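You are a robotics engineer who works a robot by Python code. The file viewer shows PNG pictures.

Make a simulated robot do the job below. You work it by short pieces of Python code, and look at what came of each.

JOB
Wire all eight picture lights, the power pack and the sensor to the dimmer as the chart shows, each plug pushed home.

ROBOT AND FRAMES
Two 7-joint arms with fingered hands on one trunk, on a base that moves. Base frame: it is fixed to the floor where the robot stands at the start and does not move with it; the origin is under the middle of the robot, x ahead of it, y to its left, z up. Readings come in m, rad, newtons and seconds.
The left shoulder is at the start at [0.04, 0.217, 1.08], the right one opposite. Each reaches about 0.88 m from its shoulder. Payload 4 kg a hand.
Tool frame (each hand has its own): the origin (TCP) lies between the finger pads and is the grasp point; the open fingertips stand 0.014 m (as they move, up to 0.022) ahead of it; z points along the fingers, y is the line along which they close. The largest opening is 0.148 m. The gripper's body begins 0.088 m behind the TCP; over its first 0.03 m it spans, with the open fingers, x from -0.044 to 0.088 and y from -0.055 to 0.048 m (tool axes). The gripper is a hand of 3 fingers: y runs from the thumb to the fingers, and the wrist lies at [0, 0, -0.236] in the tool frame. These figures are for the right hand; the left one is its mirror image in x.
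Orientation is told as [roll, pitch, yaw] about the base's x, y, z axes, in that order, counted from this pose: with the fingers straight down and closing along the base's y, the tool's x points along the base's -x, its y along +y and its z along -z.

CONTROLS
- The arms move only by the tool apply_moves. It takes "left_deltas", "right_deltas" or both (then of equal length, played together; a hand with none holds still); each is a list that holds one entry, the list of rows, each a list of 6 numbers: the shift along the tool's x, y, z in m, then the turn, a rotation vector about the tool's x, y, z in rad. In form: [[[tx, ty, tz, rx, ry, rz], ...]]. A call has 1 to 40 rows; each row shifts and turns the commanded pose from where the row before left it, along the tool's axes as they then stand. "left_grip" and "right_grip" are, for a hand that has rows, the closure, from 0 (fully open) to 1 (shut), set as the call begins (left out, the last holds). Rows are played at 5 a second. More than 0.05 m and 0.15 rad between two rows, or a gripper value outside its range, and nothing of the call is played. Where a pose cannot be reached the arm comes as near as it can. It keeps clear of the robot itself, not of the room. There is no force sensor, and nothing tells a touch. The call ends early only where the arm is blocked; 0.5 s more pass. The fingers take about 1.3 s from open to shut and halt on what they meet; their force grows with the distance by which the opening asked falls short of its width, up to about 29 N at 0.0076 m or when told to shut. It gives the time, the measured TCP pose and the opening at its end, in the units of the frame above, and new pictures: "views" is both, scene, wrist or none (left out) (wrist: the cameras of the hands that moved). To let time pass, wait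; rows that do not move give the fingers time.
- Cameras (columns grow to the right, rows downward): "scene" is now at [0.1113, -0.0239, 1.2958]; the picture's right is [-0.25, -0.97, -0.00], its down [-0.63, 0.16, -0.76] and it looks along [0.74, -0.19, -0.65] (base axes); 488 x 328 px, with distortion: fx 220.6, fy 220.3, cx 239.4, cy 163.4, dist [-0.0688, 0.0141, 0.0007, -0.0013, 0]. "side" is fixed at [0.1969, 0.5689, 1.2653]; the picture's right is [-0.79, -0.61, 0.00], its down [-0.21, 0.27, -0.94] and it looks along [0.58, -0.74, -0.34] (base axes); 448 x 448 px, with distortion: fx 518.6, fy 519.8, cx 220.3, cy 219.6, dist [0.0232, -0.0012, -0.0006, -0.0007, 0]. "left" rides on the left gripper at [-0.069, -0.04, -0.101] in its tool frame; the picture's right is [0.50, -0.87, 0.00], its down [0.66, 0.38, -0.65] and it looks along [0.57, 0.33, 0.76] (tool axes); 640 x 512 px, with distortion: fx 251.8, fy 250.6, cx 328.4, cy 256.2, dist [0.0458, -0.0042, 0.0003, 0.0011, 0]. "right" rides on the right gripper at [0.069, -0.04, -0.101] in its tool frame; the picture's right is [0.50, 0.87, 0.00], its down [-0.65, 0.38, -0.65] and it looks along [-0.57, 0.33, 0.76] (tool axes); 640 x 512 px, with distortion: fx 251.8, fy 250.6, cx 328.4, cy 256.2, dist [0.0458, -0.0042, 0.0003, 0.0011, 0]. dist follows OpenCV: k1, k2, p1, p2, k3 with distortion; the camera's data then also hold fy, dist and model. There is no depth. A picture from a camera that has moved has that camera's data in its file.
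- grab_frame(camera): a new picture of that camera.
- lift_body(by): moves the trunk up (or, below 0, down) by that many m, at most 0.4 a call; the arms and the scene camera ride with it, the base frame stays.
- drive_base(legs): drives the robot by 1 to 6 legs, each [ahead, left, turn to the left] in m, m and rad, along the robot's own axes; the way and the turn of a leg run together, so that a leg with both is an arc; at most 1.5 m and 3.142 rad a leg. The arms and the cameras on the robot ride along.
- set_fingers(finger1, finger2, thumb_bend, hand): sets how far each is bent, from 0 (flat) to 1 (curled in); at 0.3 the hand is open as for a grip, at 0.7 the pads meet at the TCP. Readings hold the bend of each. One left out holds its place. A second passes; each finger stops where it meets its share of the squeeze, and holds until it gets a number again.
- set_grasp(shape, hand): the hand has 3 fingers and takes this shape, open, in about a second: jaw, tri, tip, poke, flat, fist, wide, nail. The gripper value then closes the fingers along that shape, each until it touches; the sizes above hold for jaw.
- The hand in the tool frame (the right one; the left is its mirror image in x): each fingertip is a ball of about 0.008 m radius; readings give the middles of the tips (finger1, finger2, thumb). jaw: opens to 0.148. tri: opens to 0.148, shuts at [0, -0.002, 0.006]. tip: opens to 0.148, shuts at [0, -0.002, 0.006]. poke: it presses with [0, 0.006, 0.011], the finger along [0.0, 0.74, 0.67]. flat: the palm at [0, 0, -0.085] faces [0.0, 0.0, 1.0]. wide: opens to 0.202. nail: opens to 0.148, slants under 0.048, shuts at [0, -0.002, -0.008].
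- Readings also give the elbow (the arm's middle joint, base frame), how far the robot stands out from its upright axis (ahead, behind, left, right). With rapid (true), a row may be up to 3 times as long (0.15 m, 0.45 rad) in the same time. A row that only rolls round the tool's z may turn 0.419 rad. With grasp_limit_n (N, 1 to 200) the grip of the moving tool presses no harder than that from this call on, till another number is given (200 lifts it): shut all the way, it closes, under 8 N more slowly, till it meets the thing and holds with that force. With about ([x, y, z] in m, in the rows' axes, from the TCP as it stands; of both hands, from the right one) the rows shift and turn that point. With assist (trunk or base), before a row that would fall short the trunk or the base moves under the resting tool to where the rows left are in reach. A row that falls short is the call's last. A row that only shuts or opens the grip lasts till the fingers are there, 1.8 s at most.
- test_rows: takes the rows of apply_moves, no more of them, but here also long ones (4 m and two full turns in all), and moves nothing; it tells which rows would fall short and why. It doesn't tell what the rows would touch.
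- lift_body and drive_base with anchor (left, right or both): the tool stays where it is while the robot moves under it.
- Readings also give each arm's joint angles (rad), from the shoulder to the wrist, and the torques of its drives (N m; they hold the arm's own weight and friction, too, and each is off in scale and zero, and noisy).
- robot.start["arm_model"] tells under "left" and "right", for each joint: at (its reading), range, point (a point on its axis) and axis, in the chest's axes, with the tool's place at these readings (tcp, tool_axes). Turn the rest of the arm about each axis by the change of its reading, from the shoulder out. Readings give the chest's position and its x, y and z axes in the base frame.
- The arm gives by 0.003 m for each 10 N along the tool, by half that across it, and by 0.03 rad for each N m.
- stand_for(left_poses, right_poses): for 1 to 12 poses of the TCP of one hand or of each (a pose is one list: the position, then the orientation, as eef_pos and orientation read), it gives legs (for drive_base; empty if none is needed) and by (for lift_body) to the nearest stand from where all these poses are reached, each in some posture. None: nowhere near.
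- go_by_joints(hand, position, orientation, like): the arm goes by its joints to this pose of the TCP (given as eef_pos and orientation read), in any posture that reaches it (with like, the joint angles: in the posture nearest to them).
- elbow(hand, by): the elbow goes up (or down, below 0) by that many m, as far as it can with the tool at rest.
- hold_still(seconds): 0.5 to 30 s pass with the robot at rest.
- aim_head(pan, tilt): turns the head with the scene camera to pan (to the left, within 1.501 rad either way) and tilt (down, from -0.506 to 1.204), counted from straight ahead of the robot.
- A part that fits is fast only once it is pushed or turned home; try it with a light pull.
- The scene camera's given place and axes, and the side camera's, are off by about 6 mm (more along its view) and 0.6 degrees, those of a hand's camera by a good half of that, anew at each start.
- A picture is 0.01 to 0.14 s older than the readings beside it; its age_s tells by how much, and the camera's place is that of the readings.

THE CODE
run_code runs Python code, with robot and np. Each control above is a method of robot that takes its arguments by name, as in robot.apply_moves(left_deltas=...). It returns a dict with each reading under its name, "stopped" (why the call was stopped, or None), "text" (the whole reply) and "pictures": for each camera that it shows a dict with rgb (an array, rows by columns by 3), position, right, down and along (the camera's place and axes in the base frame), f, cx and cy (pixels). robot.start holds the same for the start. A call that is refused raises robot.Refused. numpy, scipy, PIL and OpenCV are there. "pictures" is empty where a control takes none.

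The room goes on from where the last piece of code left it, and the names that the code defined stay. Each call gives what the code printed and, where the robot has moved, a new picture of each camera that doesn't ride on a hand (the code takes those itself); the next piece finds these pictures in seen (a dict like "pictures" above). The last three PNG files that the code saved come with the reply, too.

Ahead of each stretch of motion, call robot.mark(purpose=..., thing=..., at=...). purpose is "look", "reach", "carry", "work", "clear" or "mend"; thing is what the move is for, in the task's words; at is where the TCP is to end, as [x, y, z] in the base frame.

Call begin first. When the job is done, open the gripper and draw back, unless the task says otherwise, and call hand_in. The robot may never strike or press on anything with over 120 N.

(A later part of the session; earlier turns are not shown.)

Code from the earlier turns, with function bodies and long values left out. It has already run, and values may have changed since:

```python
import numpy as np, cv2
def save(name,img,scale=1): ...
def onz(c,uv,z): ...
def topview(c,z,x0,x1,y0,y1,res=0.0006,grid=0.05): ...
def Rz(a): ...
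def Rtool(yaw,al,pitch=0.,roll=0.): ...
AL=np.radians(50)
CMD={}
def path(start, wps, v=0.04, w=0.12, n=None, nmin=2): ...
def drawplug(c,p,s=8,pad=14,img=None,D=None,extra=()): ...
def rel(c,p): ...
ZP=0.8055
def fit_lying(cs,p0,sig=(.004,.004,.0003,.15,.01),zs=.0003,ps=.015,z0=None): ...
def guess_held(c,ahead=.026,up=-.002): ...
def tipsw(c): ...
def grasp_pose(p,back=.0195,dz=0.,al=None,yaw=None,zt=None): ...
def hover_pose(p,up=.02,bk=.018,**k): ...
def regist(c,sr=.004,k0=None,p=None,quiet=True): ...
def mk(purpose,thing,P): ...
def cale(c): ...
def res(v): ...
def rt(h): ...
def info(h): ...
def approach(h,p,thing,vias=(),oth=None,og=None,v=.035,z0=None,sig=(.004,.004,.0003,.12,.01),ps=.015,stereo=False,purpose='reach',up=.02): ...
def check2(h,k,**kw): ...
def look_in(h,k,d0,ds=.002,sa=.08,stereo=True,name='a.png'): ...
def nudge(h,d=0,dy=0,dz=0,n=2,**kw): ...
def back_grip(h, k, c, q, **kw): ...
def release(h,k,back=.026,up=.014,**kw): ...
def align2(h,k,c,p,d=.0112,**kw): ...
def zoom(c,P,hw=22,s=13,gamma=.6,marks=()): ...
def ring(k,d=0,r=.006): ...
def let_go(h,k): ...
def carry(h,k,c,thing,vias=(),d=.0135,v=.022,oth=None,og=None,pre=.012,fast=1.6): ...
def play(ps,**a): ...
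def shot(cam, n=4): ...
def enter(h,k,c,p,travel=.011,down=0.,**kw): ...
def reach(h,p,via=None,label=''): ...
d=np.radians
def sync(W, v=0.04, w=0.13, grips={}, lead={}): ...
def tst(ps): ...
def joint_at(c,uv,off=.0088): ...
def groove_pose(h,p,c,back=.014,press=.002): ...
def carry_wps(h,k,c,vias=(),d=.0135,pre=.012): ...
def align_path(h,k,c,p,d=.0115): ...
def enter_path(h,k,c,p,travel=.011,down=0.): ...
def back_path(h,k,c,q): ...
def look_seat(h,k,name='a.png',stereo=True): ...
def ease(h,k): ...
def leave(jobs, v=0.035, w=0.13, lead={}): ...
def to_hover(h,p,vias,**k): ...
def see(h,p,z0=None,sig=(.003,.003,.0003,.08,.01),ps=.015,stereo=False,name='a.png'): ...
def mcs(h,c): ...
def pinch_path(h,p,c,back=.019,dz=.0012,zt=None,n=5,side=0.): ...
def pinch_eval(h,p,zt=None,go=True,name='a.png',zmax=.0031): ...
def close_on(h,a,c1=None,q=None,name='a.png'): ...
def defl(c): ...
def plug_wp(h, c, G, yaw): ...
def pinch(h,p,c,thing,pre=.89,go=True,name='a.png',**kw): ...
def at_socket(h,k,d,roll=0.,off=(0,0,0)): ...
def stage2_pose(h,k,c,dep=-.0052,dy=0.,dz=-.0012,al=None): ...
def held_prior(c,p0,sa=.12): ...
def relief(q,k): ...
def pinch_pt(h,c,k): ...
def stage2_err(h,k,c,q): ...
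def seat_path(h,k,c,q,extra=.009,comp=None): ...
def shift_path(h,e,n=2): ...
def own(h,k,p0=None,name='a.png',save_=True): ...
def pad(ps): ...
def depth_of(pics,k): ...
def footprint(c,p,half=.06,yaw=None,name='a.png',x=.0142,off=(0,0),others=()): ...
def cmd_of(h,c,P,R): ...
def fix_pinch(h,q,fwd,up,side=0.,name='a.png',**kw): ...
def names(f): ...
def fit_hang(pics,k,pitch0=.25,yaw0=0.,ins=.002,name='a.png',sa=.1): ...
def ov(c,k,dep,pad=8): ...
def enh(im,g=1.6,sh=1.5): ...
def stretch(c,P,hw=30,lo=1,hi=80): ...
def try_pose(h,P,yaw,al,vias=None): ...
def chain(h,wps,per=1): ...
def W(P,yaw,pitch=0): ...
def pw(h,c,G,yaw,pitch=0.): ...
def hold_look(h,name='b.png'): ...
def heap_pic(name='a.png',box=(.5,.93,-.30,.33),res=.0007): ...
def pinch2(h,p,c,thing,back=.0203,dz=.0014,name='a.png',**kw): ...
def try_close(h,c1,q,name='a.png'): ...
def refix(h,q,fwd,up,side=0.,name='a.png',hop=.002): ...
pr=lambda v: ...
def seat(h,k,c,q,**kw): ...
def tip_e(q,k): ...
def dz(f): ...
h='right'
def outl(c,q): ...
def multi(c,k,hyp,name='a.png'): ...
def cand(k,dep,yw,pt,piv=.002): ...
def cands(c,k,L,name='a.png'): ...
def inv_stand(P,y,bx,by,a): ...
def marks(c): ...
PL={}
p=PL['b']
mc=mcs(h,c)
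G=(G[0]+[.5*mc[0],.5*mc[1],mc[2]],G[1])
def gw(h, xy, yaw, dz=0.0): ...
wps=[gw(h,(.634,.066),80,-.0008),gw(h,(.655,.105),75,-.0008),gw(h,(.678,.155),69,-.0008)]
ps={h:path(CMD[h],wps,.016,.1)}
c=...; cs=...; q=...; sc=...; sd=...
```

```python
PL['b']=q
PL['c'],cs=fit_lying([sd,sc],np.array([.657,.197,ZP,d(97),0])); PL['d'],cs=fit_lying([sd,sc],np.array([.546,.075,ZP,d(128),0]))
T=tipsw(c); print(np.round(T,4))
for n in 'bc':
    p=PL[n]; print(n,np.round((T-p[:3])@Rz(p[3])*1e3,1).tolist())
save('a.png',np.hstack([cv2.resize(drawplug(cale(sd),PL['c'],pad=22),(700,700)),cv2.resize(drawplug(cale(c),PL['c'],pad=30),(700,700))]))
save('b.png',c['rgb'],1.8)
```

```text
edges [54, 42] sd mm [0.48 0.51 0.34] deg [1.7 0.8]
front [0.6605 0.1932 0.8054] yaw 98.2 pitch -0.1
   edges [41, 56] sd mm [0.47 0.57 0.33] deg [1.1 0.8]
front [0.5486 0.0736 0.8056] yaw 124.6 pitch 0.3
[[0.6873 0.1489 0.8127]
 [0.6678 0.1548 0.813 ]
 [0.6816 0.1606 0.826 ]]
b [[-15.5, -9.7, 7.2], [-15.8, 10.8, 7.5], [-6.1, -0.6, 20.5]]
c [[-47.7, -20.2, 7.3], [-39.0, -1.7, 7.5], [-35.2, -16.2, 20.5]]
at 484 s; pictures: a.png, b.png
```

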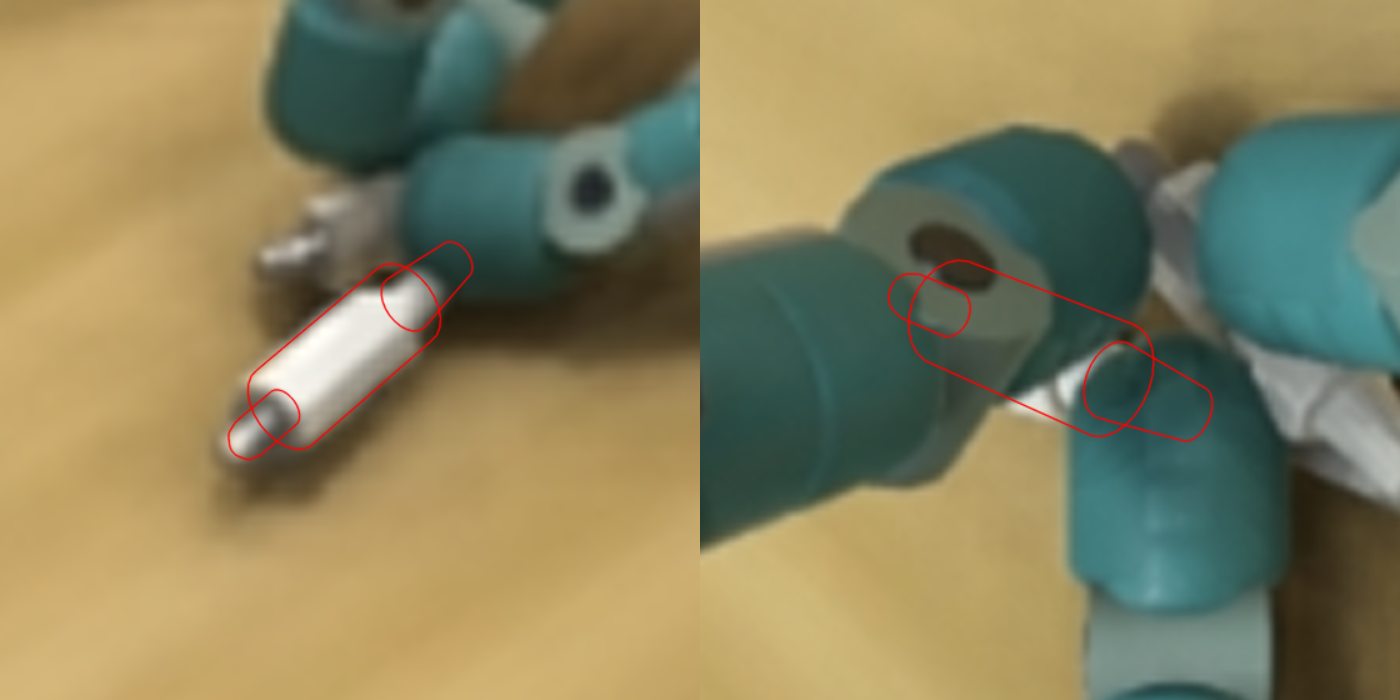

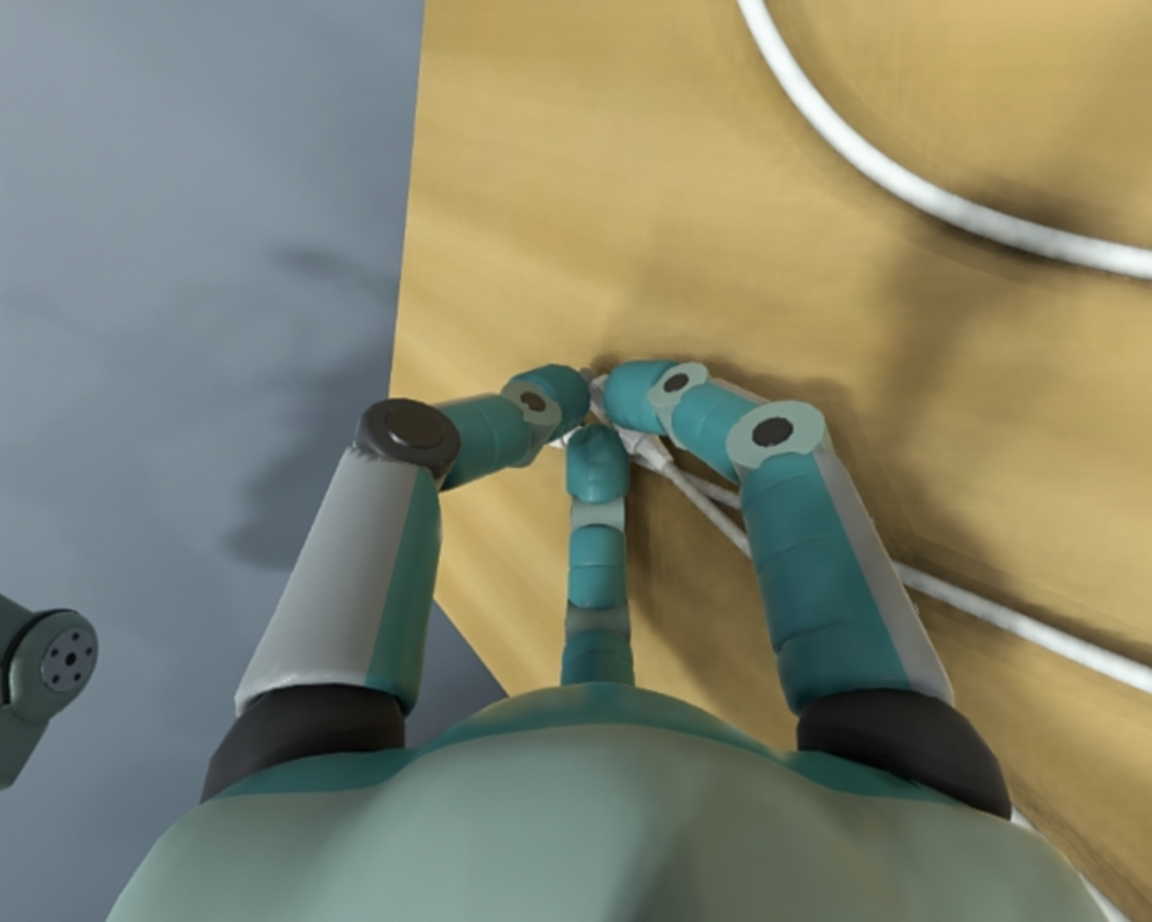

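```python
Pc,Rc=CMD[h]; g=Pc+Rc@[0,.005,.006]
wps=[gw(h,g[:2]+[.002,-.0005],68,.0036),gw(h,g[:2]+[.016,-.003],58,.0036),gw(h,g[:2]+[.036,.0],47,.0036)]
mk('carry','cable end for the red light',wps[-1][0])
ps=[(Pc+[0,0,.0025],Rc)]+path((Pc+[0,0,.0025],Rc),wps,.008,.07)
if tst({h:ps}):
    play({h:ps},right_grip=.995); c=regist(shot(h,3)); q,cs=fit_lying([c],guess_held(c,.016,-.011),sig=(.003,.003,.0003,.2,.01)); print(rel(c,q),defl(c),rt(h),np.round(mcs(h,c)*1e3,1))
    save('b.png',np.hstack([drawplug(cs[0],q,pad=20),cv2.resize(c['rgb'],(700,560))])); sc,sd=heap_pic()
```

```text
9 rows: every row is in reach
right fingertips at the last pose, as now bent (base frame): [[0.721, 0.146, 0.816], [0.706, 0.159, 0.816], [0.72, 0.16, 0.829]]
  right t=486.3 m-c [-2.2 -1.  -0.1] q [ 0.86  0.57 -1.28  2.1   0.72 -1.36 -1.84]
   right  dropped [] e [0. 0. 0. 0. 0. 0.]
   edges [35] sd mm [0.11 0.43 0.36] deg [0.4 0.9]
front [0.7234 0.1684 0.8055] yaw 62.4 pitch 0.1
ahead 18.7 side 1.0 up -10.6 | alpha 50.1 yaw-in-hand -15.2 -1.4 r [9.6 9.8] t [ 4.2 -0.5] z [5.9 5.9] [-1.6 -2.8 -1.3]
at 486 s; pictures: scene, side, b.png, a.png
```

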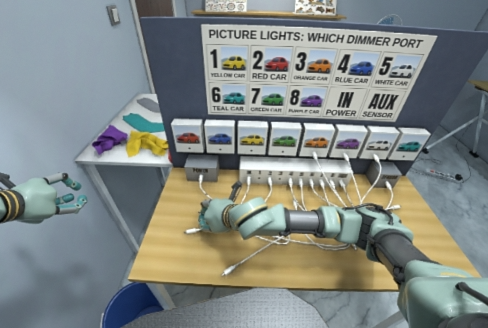

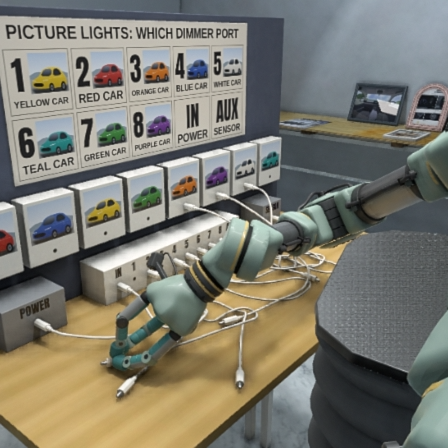

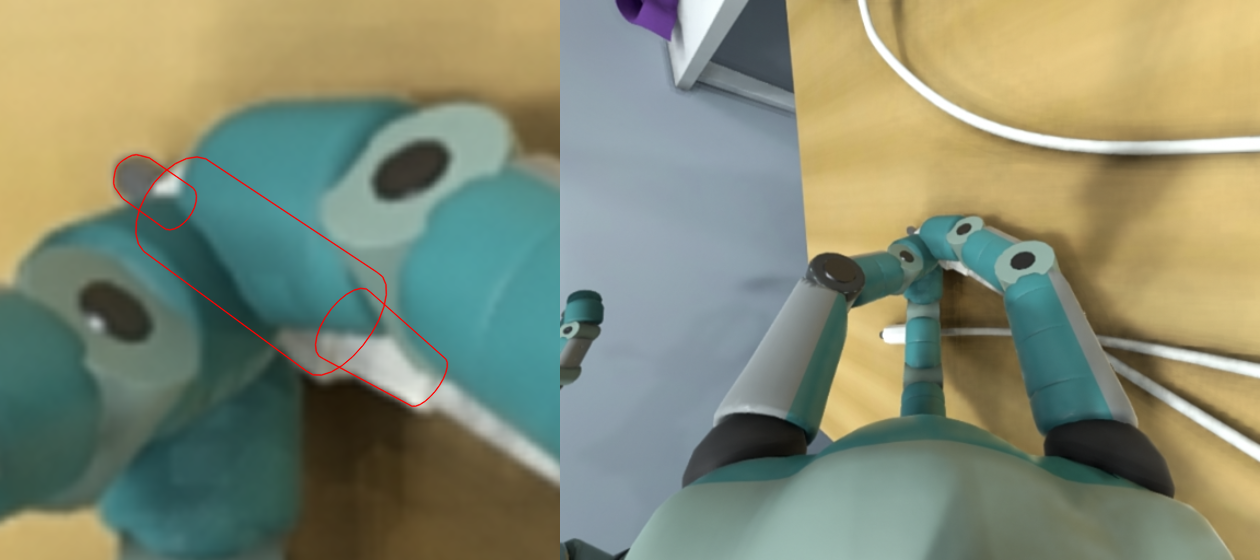

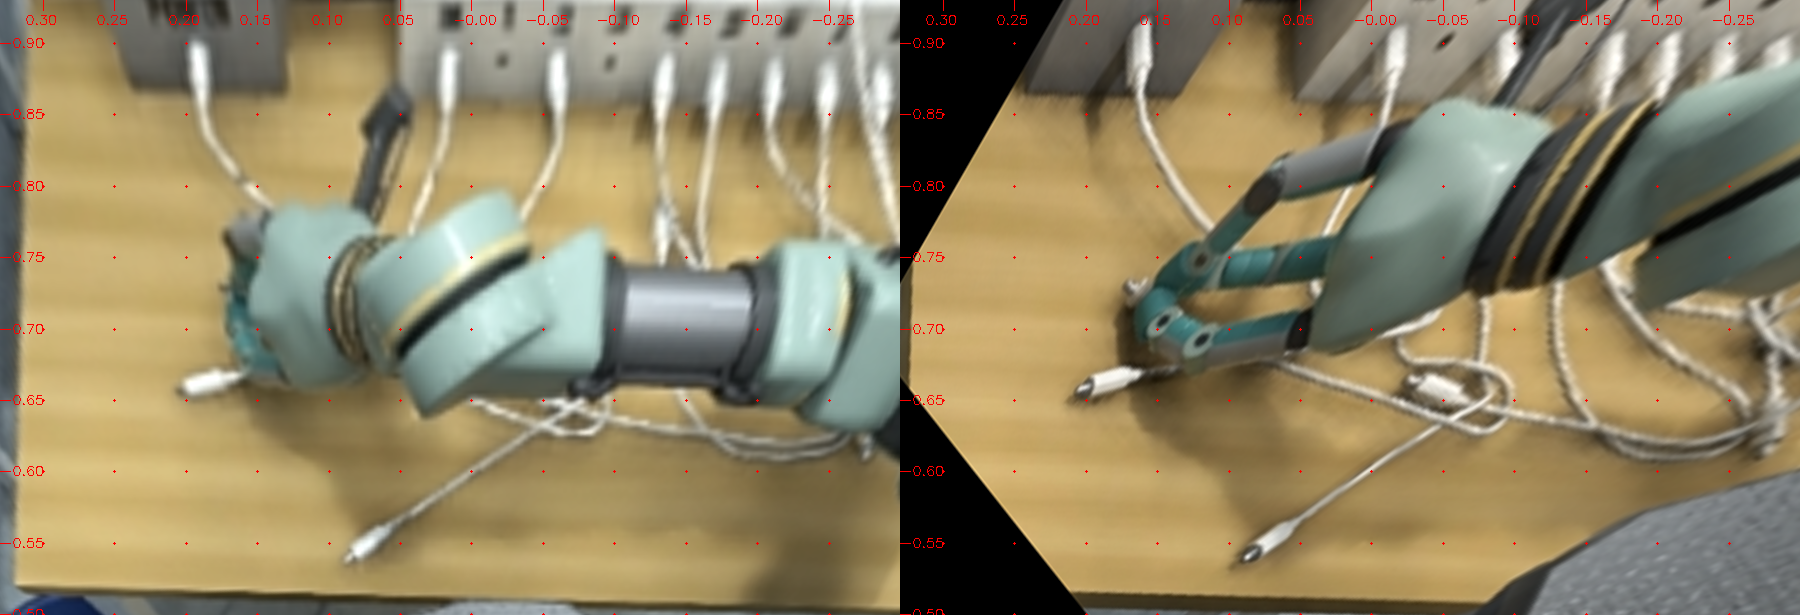

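```python
PL['b']=q; Hh=hover_pose(q,up=.016,bk=.010); Pc,Rc=CMD[h]
mk('reach','cable end for the red light',Hh[0])
play({h:[(Pc+[0,0,.005],Rc)]+path((Pc+[0,0,.005],Rc),[Hh],n=3)},right_grip=.885)
c,PL['b']=see(h,q,sig=(.004,.004,.0003,.2,.01)); footprint(c,PL['b'],name='b.png') is None
```

```text
right t=488.1 m-c [-1.  -2.5 -0.1] q [ 0.97  0.7  -1.35  2.06  0.87 -1.   -2.23]
   right  dropped [] e [0. 0. 0. 0. 0. 0.]
   edges [103] sd mm [0.09 0.31 0.31] deg [0.4 0.7]
front [0.7208 0.1662 0.8055] yaw 60.1 pitch 0.1
at 488 s; pictures: scene, side, a.png, b.png
```

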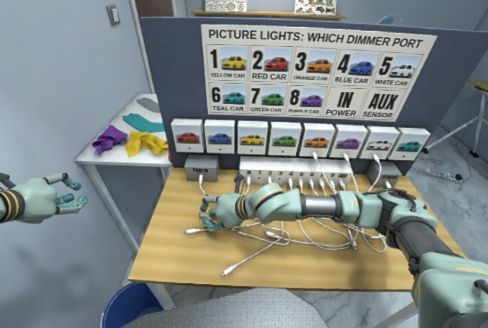

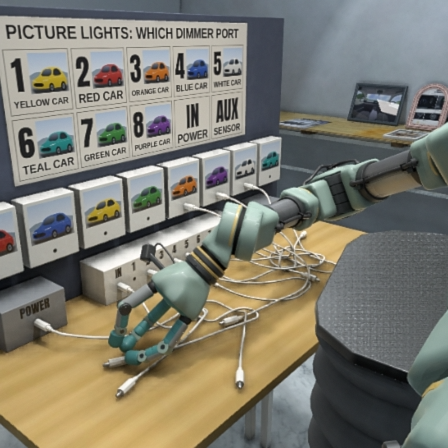

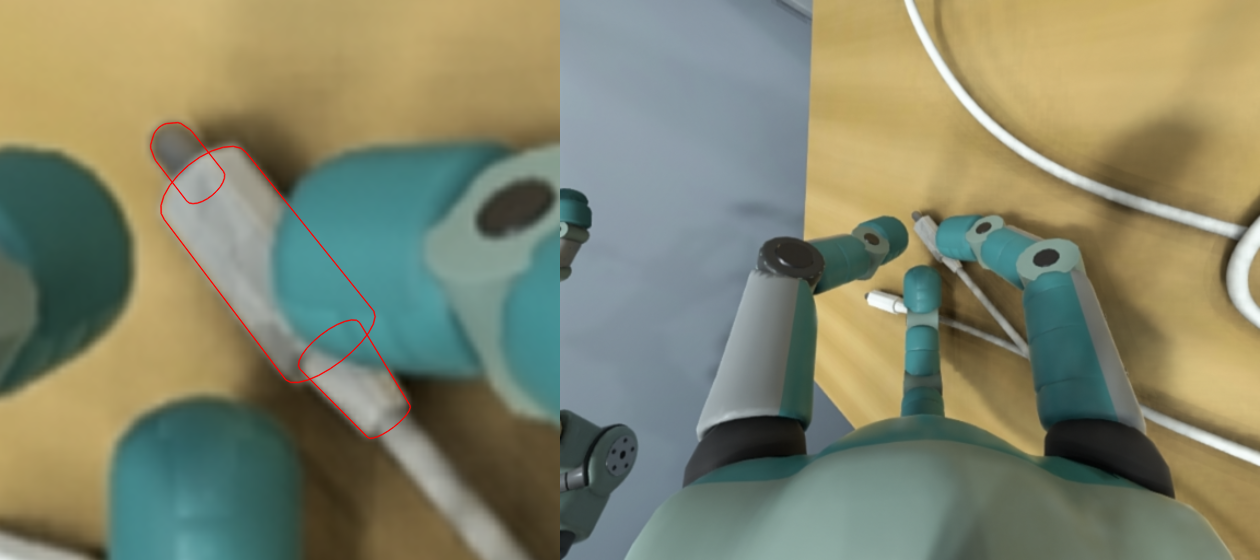

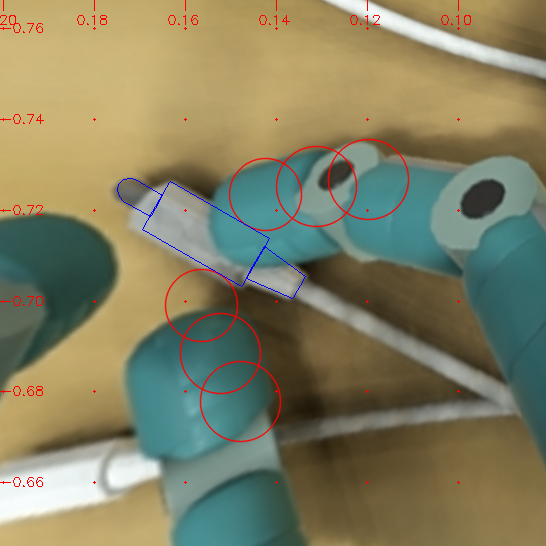

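```python
c,q,ok=pinch2(h,PL['b'],c,'cable end for the red light'); print(ok)
```

```text
settled m-c [-2.2 -1.1 -1.1]
  right t=489.5 m-c [-2.1 -4.3  1.9] q [ 0.93  0.67 -1.35  2.04  0.8  -1.02 -2.18]
   right  dropped [] e [0. 0. 0. 0. 0. 0.]
   edges [101] sd mm [0.09 0.31 0.29] deg [0.5 0.7]
front [0.721  0.166  0.8055] yaw 59.6 pitch -0.3
  settled m-c [-2.4 -3.4  1.1]
  right before squeeze: behind 22.5 side 0.3 tips above axis 2.2 defl 0.4 yaw err 0.8
  NOT squeezed
False
at 490 s; pictures: scene, side, a.png
```

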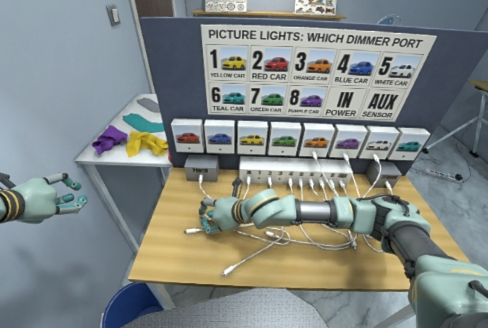

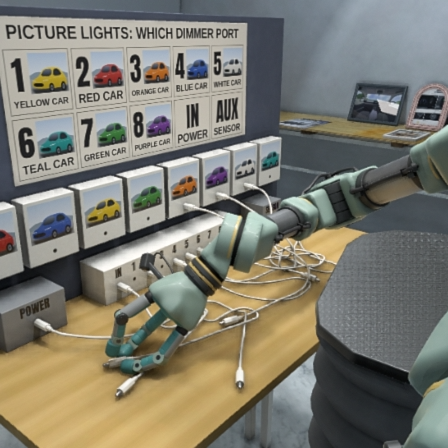

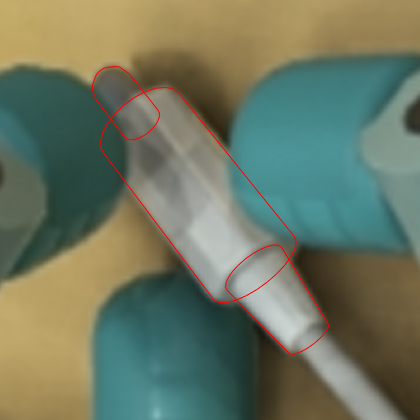

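```python
CMD[h]=(CMD[h][0]+[-.0012,-.002,0],CMD[h][1])
c,q,ok=refix(h,q,.0024,-.0015,hop=.0008); print(ok)
```

```text
right t=491.1 m-c [ 0.7 -1.6  3.3] q [ 0.93  0.66 -1.35  2.02  0.8  -1.01 -2.19]
   right  dropped [] e [0. 0. 0. 0. 0. 0.]
   edges [99] sd mm [0.09 0.3  0.3 ] deg [0.4 0.7]
front [0.7204 0.1661 0.8051] yaw 62.0 pitch -0.9
  settled m-c [-2.3 -1.9  0.5]
  right before squeeze: behind 20.8 side -0.7 tips above axis 0.4 defl 0.9 yaw err -1.6
  NOT squeezed
   tips [[12.8, 3.4, 7.5], [-11.0, 3.3, 5.9], [0.3, -16.0, 5.5]]
   right  dropped [] e [0. 0. 0. 0. 0. 0.]
   edges [82] sd mm [0.11 0.43 0.46] deg [0.5 0.9]
front [0.724  0.1709 0.8051] yaw 63.0 pitch -0.4 | ahead 22.0 side -0.3 up -2.3 | alpha 50.6 yaw-in-hand -2.7
  after squeeze: defl 3.2
   r [12.8 11.2] t [3.5 2.6] z [7.5 5.9]
True
at 492 s; pictures: scene, side, a.png
```

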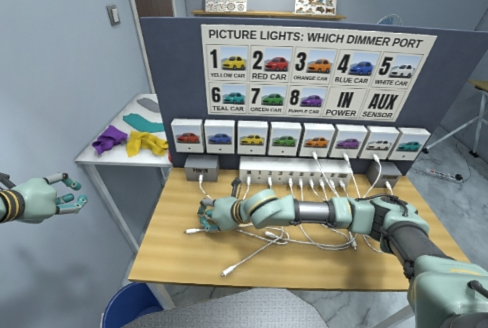

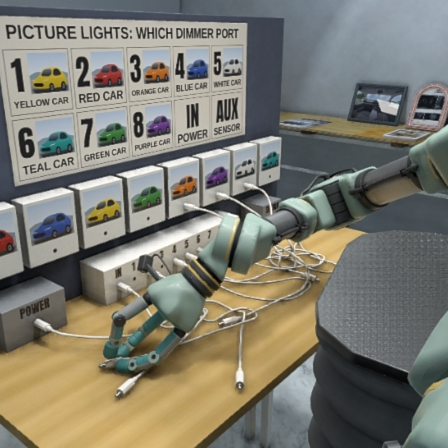

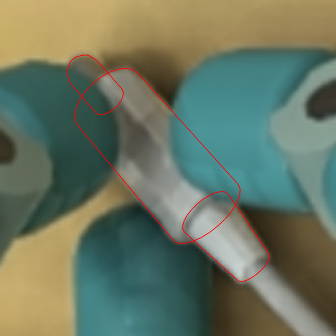

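```python
wps=[pw(h,c,(.700,.156,.828),68),pw(h,c,(.655,.162,.834),84),pw(h,c,(.608,.163,.820),97),pw(h,c,(.598,.162,.8075),99)]
mk('carry','cable end for the red light: lay it clear of the other cable',wps[-1][0])
ps={h:path(CMD[h],wps,.02,.11)}
if tst(ps):
    play(ps); c,q=hold_look(h); sc,sd=heap_pic()
```

```text
9 rows: every row is in reach
right fingertips at the last pose, as now bent (base frame): [[0.61, 0.162, 0.81], [0.588, 0.159, 0.811], [0.597, 0.172, 0.825]]
  right t=494.3 m-c [ 0.7 -0.5 -1.4] q [ 1.22  0.71 -1.75  2.06  1.25 -0.54 -2.98]
   right  dropped [] e [0. 0. 0. 0. 0. 0.]
   edges [87] sd mm [0.32 0.33 0.46] deg [0.6 0.9]
front [0.5947 0.1814 0.8058] yaw 98.5 pitch -1.1 | ahead 22.1 side -0.5 up -2.0 | alpha 51.7 yaw-in-hand -2.2
  defl 1.9 r [12.7 10.4] t [1.8 0.9] z [6.9 7.4] tau [14.1  0.8  6.   2.   0.1  0.7 -0.1]
at 494 s; pictures: scene, side, b.png, a.png
```

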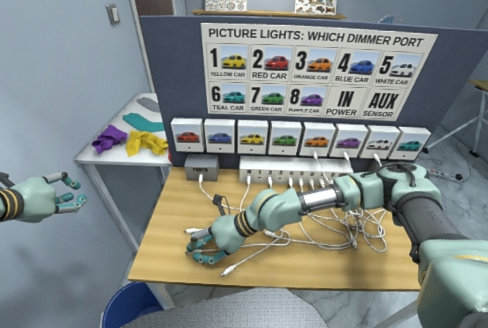

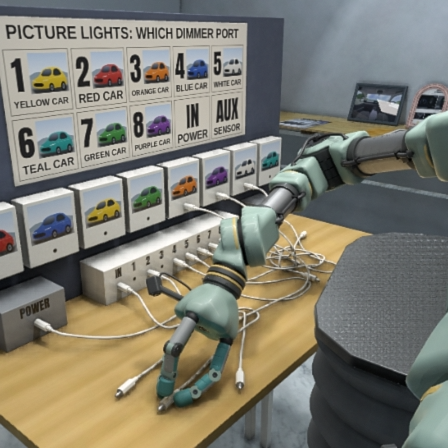

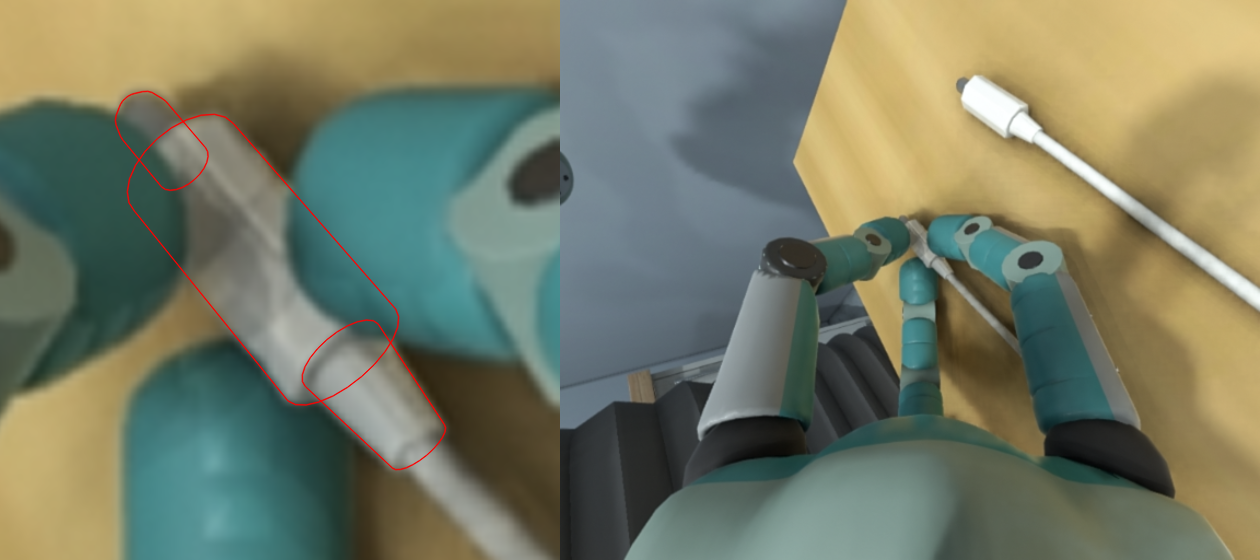

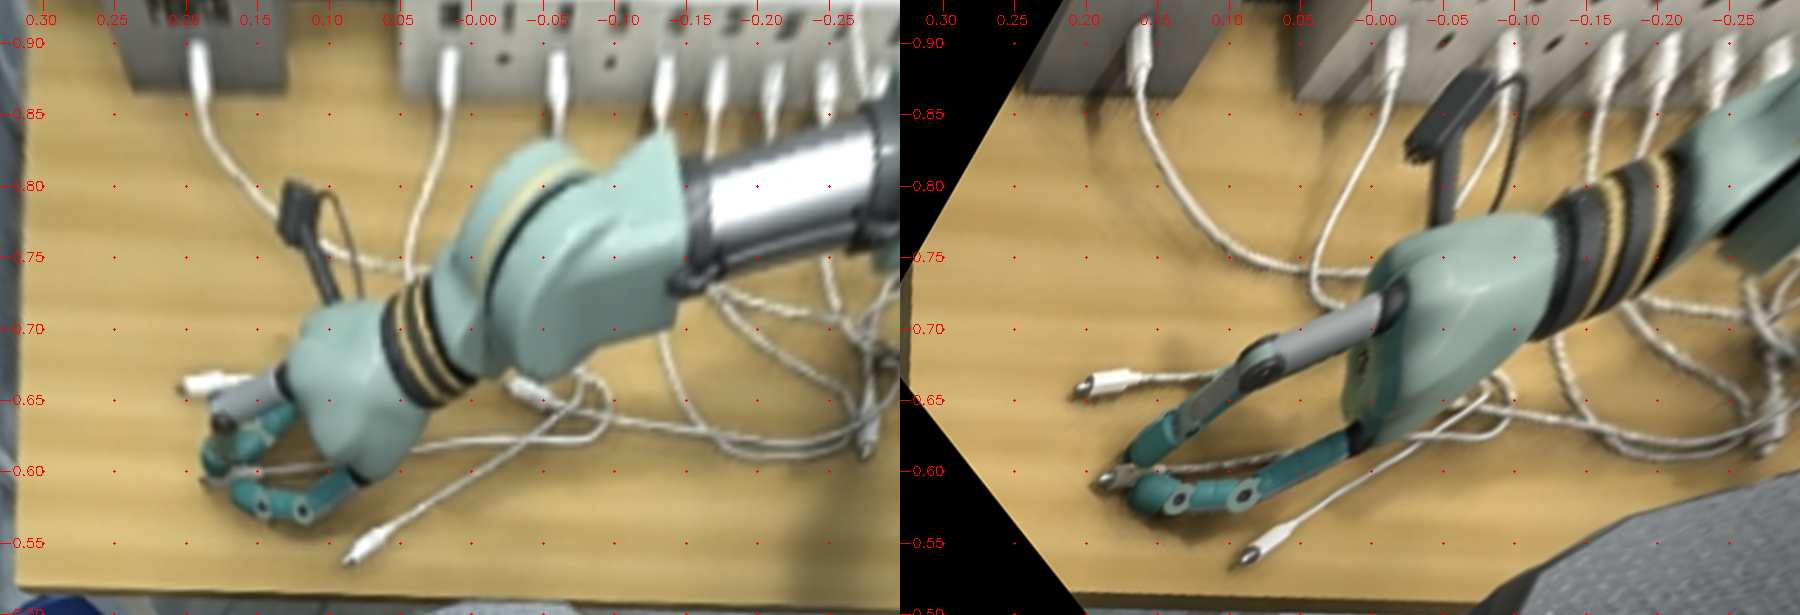

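```python
PL['c'],_=fit_lying([c],np.array([.661,.197,ZP,d(98),0])); PL['d'],_=fit_lying([sd,sc],np.array([.546,.076,ZP,d(128),0]),sig=(.004,.004,.0003,.08,.01))
sd=shot('side',16); sc=shot('scene',16)
save('a.png',np.hstack([zoom(sd,[.64,-.075,.803],30,12,gamma=1.2),zoom(sc,[.64,-.075,.803],20,18,gamma=1.2)]))
p=PL['d']; chain(h,[W((.59,.15,.83),103),hover_pose(p),grasp_pose(p),W((.60,.04,.85),100),W((.68,.0,.87),50),W((.79,-.018,.835),0)])
```

```text
edges [195] sd mm [0.04 0.19 0.22] deg [0.1 0.4]
front [0.6588 0.1978 0.8058] yaw 99.1 pitch -0.0
   edges [47, 54] sd mm [0.46 0.55 0.33] deg [1.1 0.8]
front [0.5443 0.0814 0.8056] yaw 126.1 pitch 0.3
6 every row is in reach
at 494 s; pictures: scene, side, a.png
```

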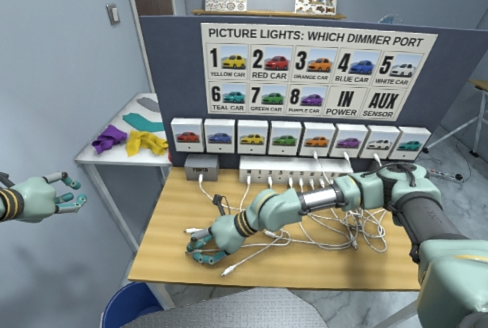

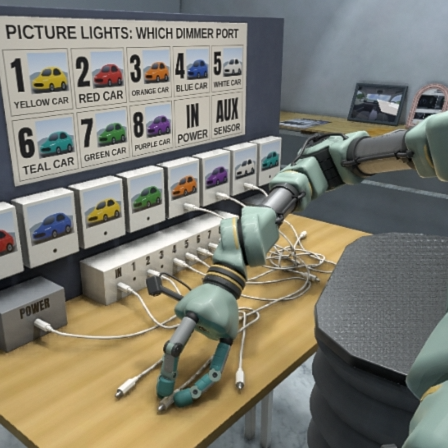

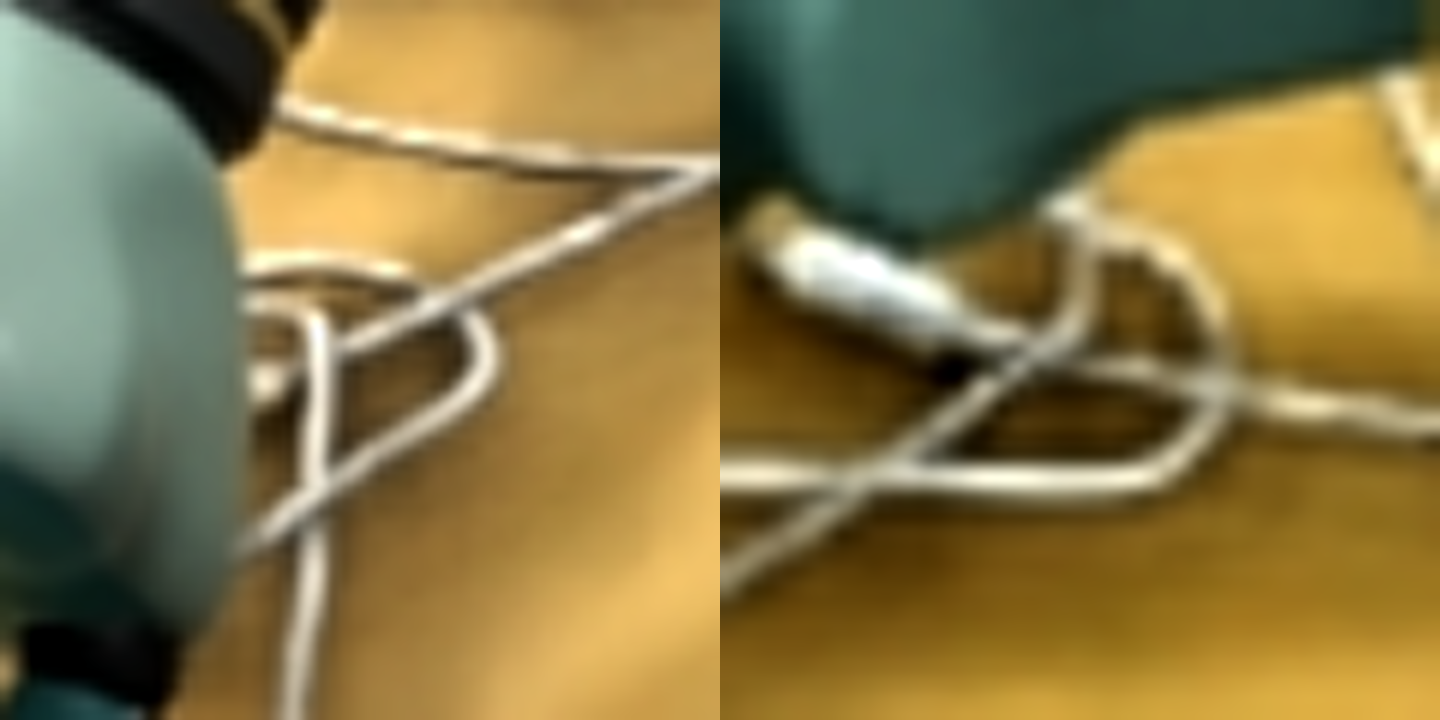

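```python
wps=[pw(h,c,(.590,.155,.845),100),pw(h,c,(.545,.140,.872),108),pw(h,c,(.490,.112,.855),118,4),pw(h,c,(.482,.115,.814),118,8)]
wps2=[pw(h,c,(.51,.135,.8115),114,8),pw(h,c,(.57,.155,.8095),102,6),pw(h,c,(.62,.16,.8095),94,6)]
ps={h:path(CMD[h],wps,.022,.11)}; tst(ps); chain(h,wps+wps2)
# robot's platform outline seen from the side camera
for z in(.85,.9,.95): print(z,[np.round(onz(cale(sd),np.array(u,float),z),3).tolist() for u in((345,240),(318,300),(320,335),(365,378))])
print([np.round(onz(cale(sc),np.array(u,float),z),3).tolist() for z in(.85,.9,.95) for u in((245,289),(285,289),(160,310))])
```

```text
11 rows: every row is in reach
right fingertips at the last pose, as now bent (base frame): [[0.495, 0.117, 0.814], [0.474, 0.108, 0.815], [0.48, 0.121, 0.833]]
7 every row is in reach
0.85 [[0.618, -0.399, 0.85], [0.536, -0.125, 0.85], [0.483, -0.033, 0.85], [0.391, 0.021, 0.85]]
0.9 [[0.567, -0.281, 0.9], [0.495, -0.041, 0.9], [0.448, 0.041, 0.9], [0.367, 0.088, 0.9]]
0.95 [[0.515, -0.163, 0.95], [0.453, 0.044, 0.95], [0.413, 0.114, 0.95], [0.343, 0.155, 0.95]]
[[0.488, 0.032, 0.85], [0.489, -0.056, 0.85], [0.443, 0.206, 0.85], [0.471, 0.034, 0.9], [0.471, -0.045, 0.9], [0.429, 0.19, 0.9], [0.453, 0.035, 0.95], [0.454, -0.035, 0.95], [0.416, 0.175, 0.95]]
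at 494 s; pictures: scene, side
```

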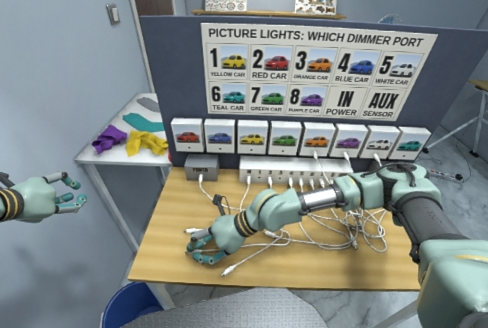

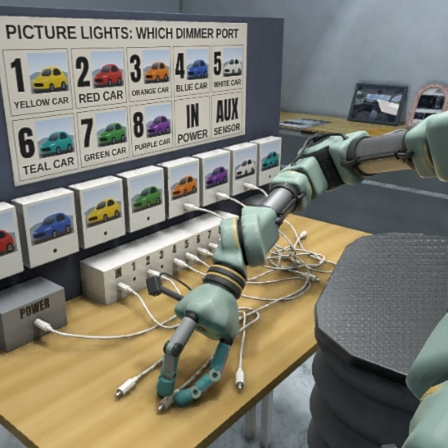

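```python
wps=[pw(h,c,(.592,.157,.842),100),pw(h,c,(.553,.145,.872),110),pw(h,c,(.503,.124,.858),120,3),pw(h,c,(.494,.126,.815),121,8)]
mk('work','cable end for the red light: unlock it from the other cable',wps[-1][0])
ps={h:path(CMD[h],wps,.022,.11)}
if tst(ps):
    play(ps); c,q=hold_look(h); sc,sd=heap_pic(box=(.46,.80,-.22,.26),res=.00055)
```

```text
10 rows: every row is in reach
right fingertips at the last pose, as now bent (base frame): [[0.507, 0.129, 0.815], [0.486, 0.118, 0.816], [0.492, 0.132, 0.834]]
  right t=496.9 m-c [ 0.9 -3.8 -0.3] q [ 1.62  0.58 -2.44  2.13  0.6   0.2  -2.82]
   right  dropped [] e [0. 0. 0. 0. 0. 0.]
   edges [49] sd mm [0.91 0.37 1.37] deg [2.2 3.4]
front [0.4844 0.1408 0.8148] yaw 119.4 pitch 6.1 | ahead 22.4 side -0.4 up -2.1 | alpha 52.3 yaw-in-hand -1.1
  defl 2.9 r [12.7 10.4] t [1.8 0.9] z [6.9 7.4] tau [13.9 -0.1  5.2  2.2 -0.   0.7  0. ]
at 497 s; pictures: scene, side, b.png, a.png
```

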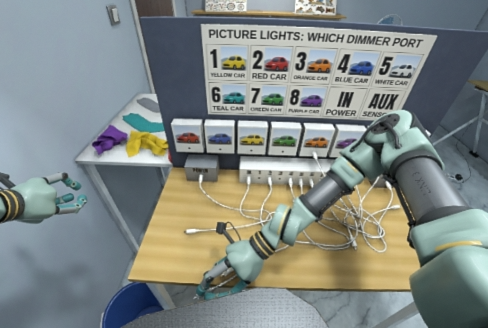

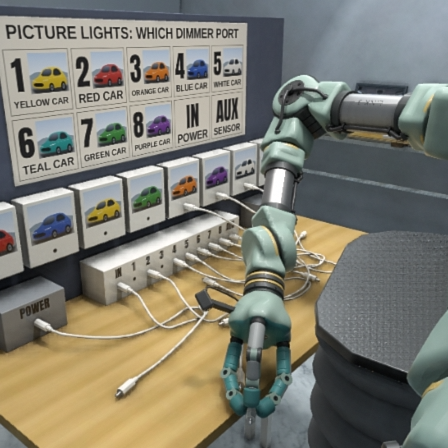

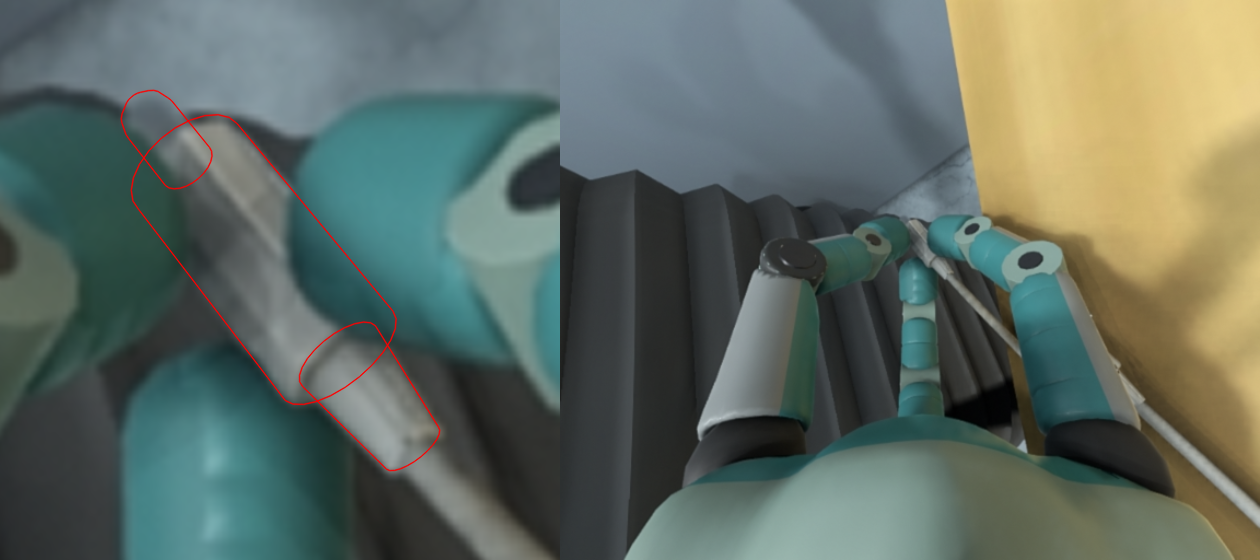

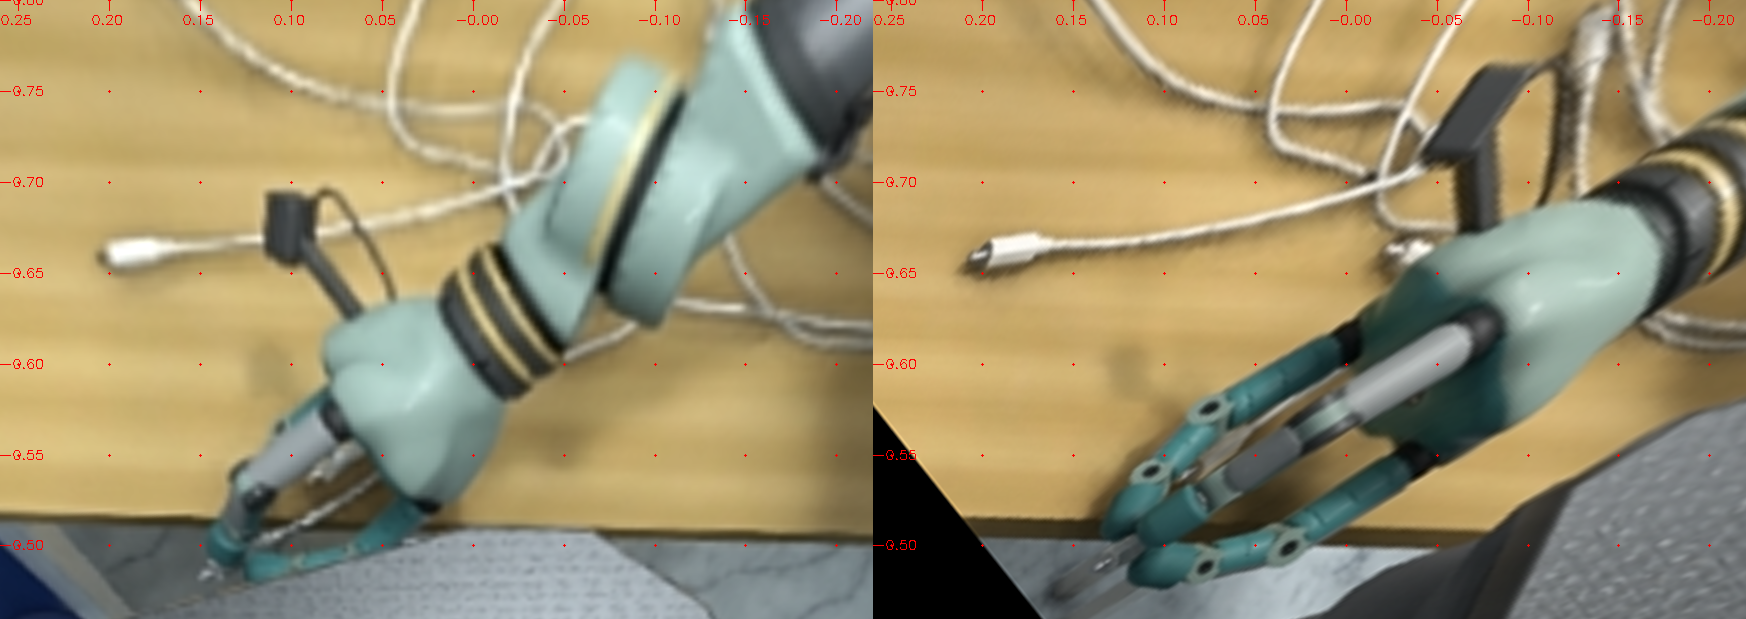

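```python
wps=[pw(h,c,(.515,.138,.8125),116,8),pw(h,c,(.57,.157,.8105),104,7),pw(h,c,(.618,.162,.8105),96,6)]
ps={h:path(CMD[h],wps,.014,.09)}
if tst(ps):
    play(ps); c,q=hold_look(h); sc,sd=heap_pic(box=(.46,.80,-.22,.26),res=.00055)
```

```text
11 rows: every row is in reach
right fingertips at the last pose, as now bent (base frame): [[0.631, 0.162, 0.813], [0.608, 0.162, 0.814], [0.618, 0.172, 0.831]]
  right t=499.6 m-c [ 1.  -0.1 -0. ] q [ 1.39  0.68 -2.05  2.    0.66 -0.15 -2.52]
   right  dropped [] e [0. 0. 0. 0. 0. 0.]
   edges [85] sd mm [0.34 0.46 0.46] deg [0.6 1. ]
front [0.6171 0.1858 0.8114] yaw 94.4 pitch 3.6 | ahead 22.1 side -0.5 up -2.3 | alpha 53.5 yaw-in-hand -1.3
  defl 1.8 r [12.7 10.4] t [1.8 0.9] z [6.9 7.4] tau [14.5  0.9  6.5  2.   0.   0.6 -0. ]
at 500 s; pictures: scene, side, b.png, a.png
```

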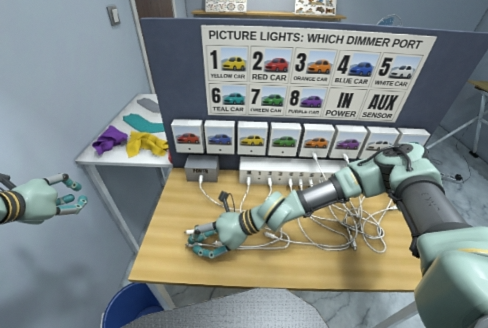

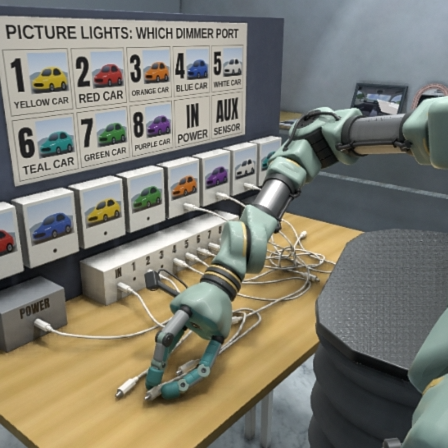

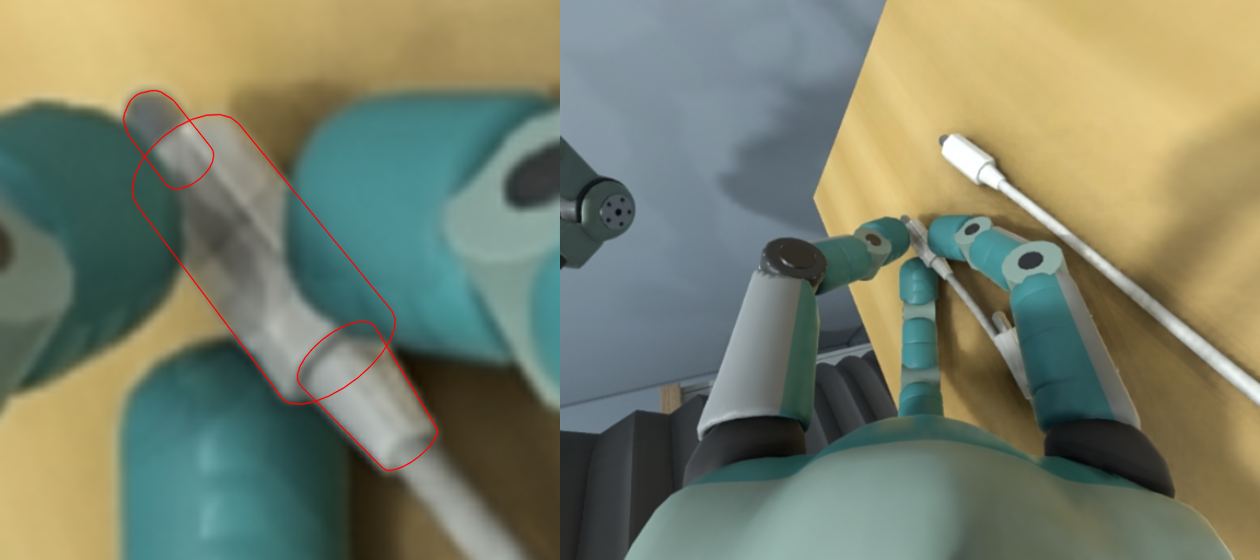

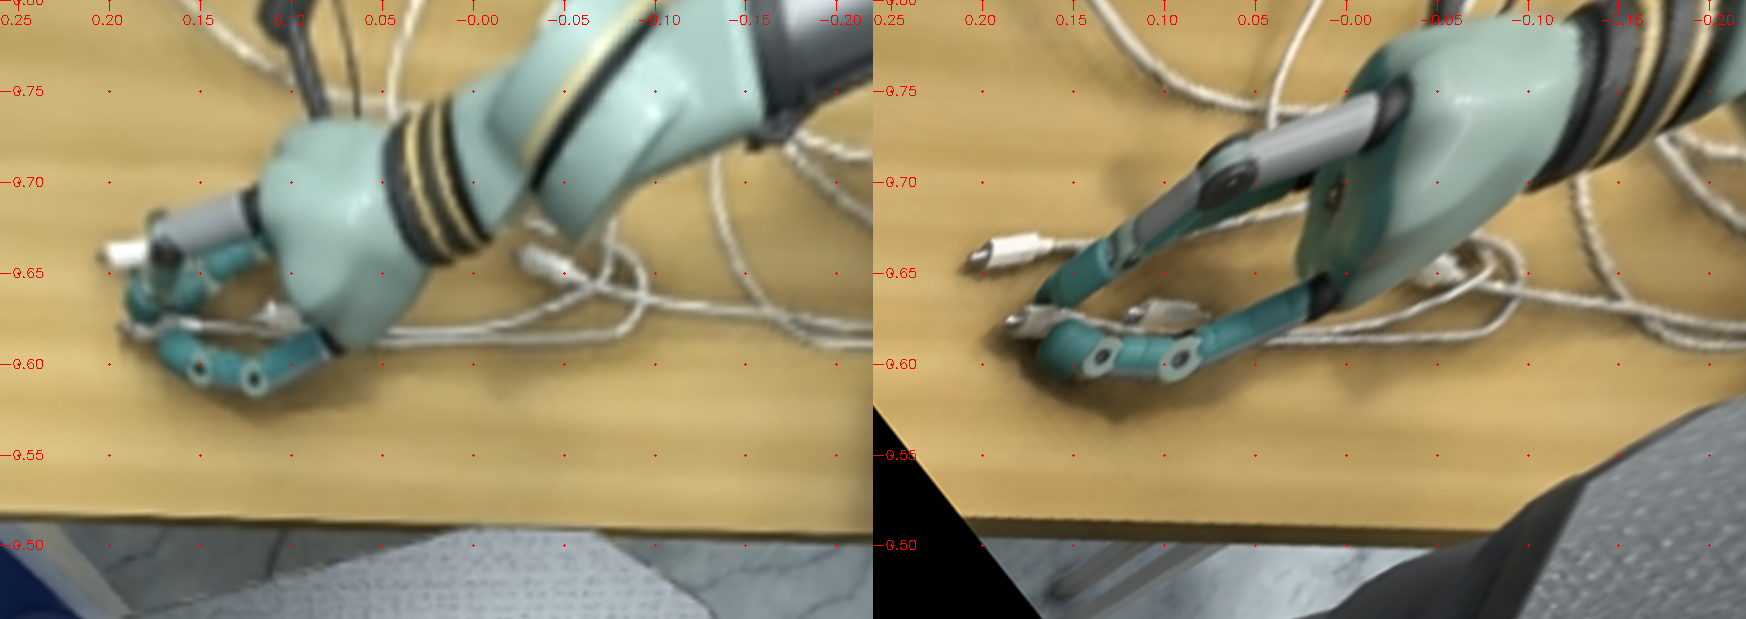

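```python
wps=[pw(h,c,(.585,.160,.8095),101,4),pw(h,c,(.552,.156,.8075),106,1)]
mk('carry','cable end for the red light: set it aside',wps[-1][0])
ps={h:path(CMD[h],wps,.016,.09)}
if tst(ps):
    play(ps); c,q=hold_look(h); sc,sd=heap_pic(box=(.46,.80,-.22,.26),res=.00055)
```

```text
6 rows: every row is in reach
right fingertips at the last pose, as now bent (base frame): [[0.565, 0.154, 0.809], [0.542, 0.15, 0.81], [0.55, 0.164, 0.826]]
  right t=501.4 m-c [ 1.5 -0.1 -0.5] q [ 1.52  0.61 -2.21  2.12  0.66 -0.19 -2.51]
   right  dropped [] e [0. 0. 0. 0. 0. 0.]
   edges [85] sd mm [0.4  0.34 0.49] deg [0.6 1. ]
front [0.5481 0.1751 0.8062] yaw 105.0 pitch -1.5 | ahead 22.2 side -0.5 up -2.3 | alpha 52.9 yaw-in-hand -1.6
  defl 3.4 r [12.7 10.4] t [1.8 0.9] z [6.9 7.4] tau [14.6 -0.6  5.6  2.1 -0.   0.5  0. ]
at 501 s; pictures: scene, side, b.png, a.png
```

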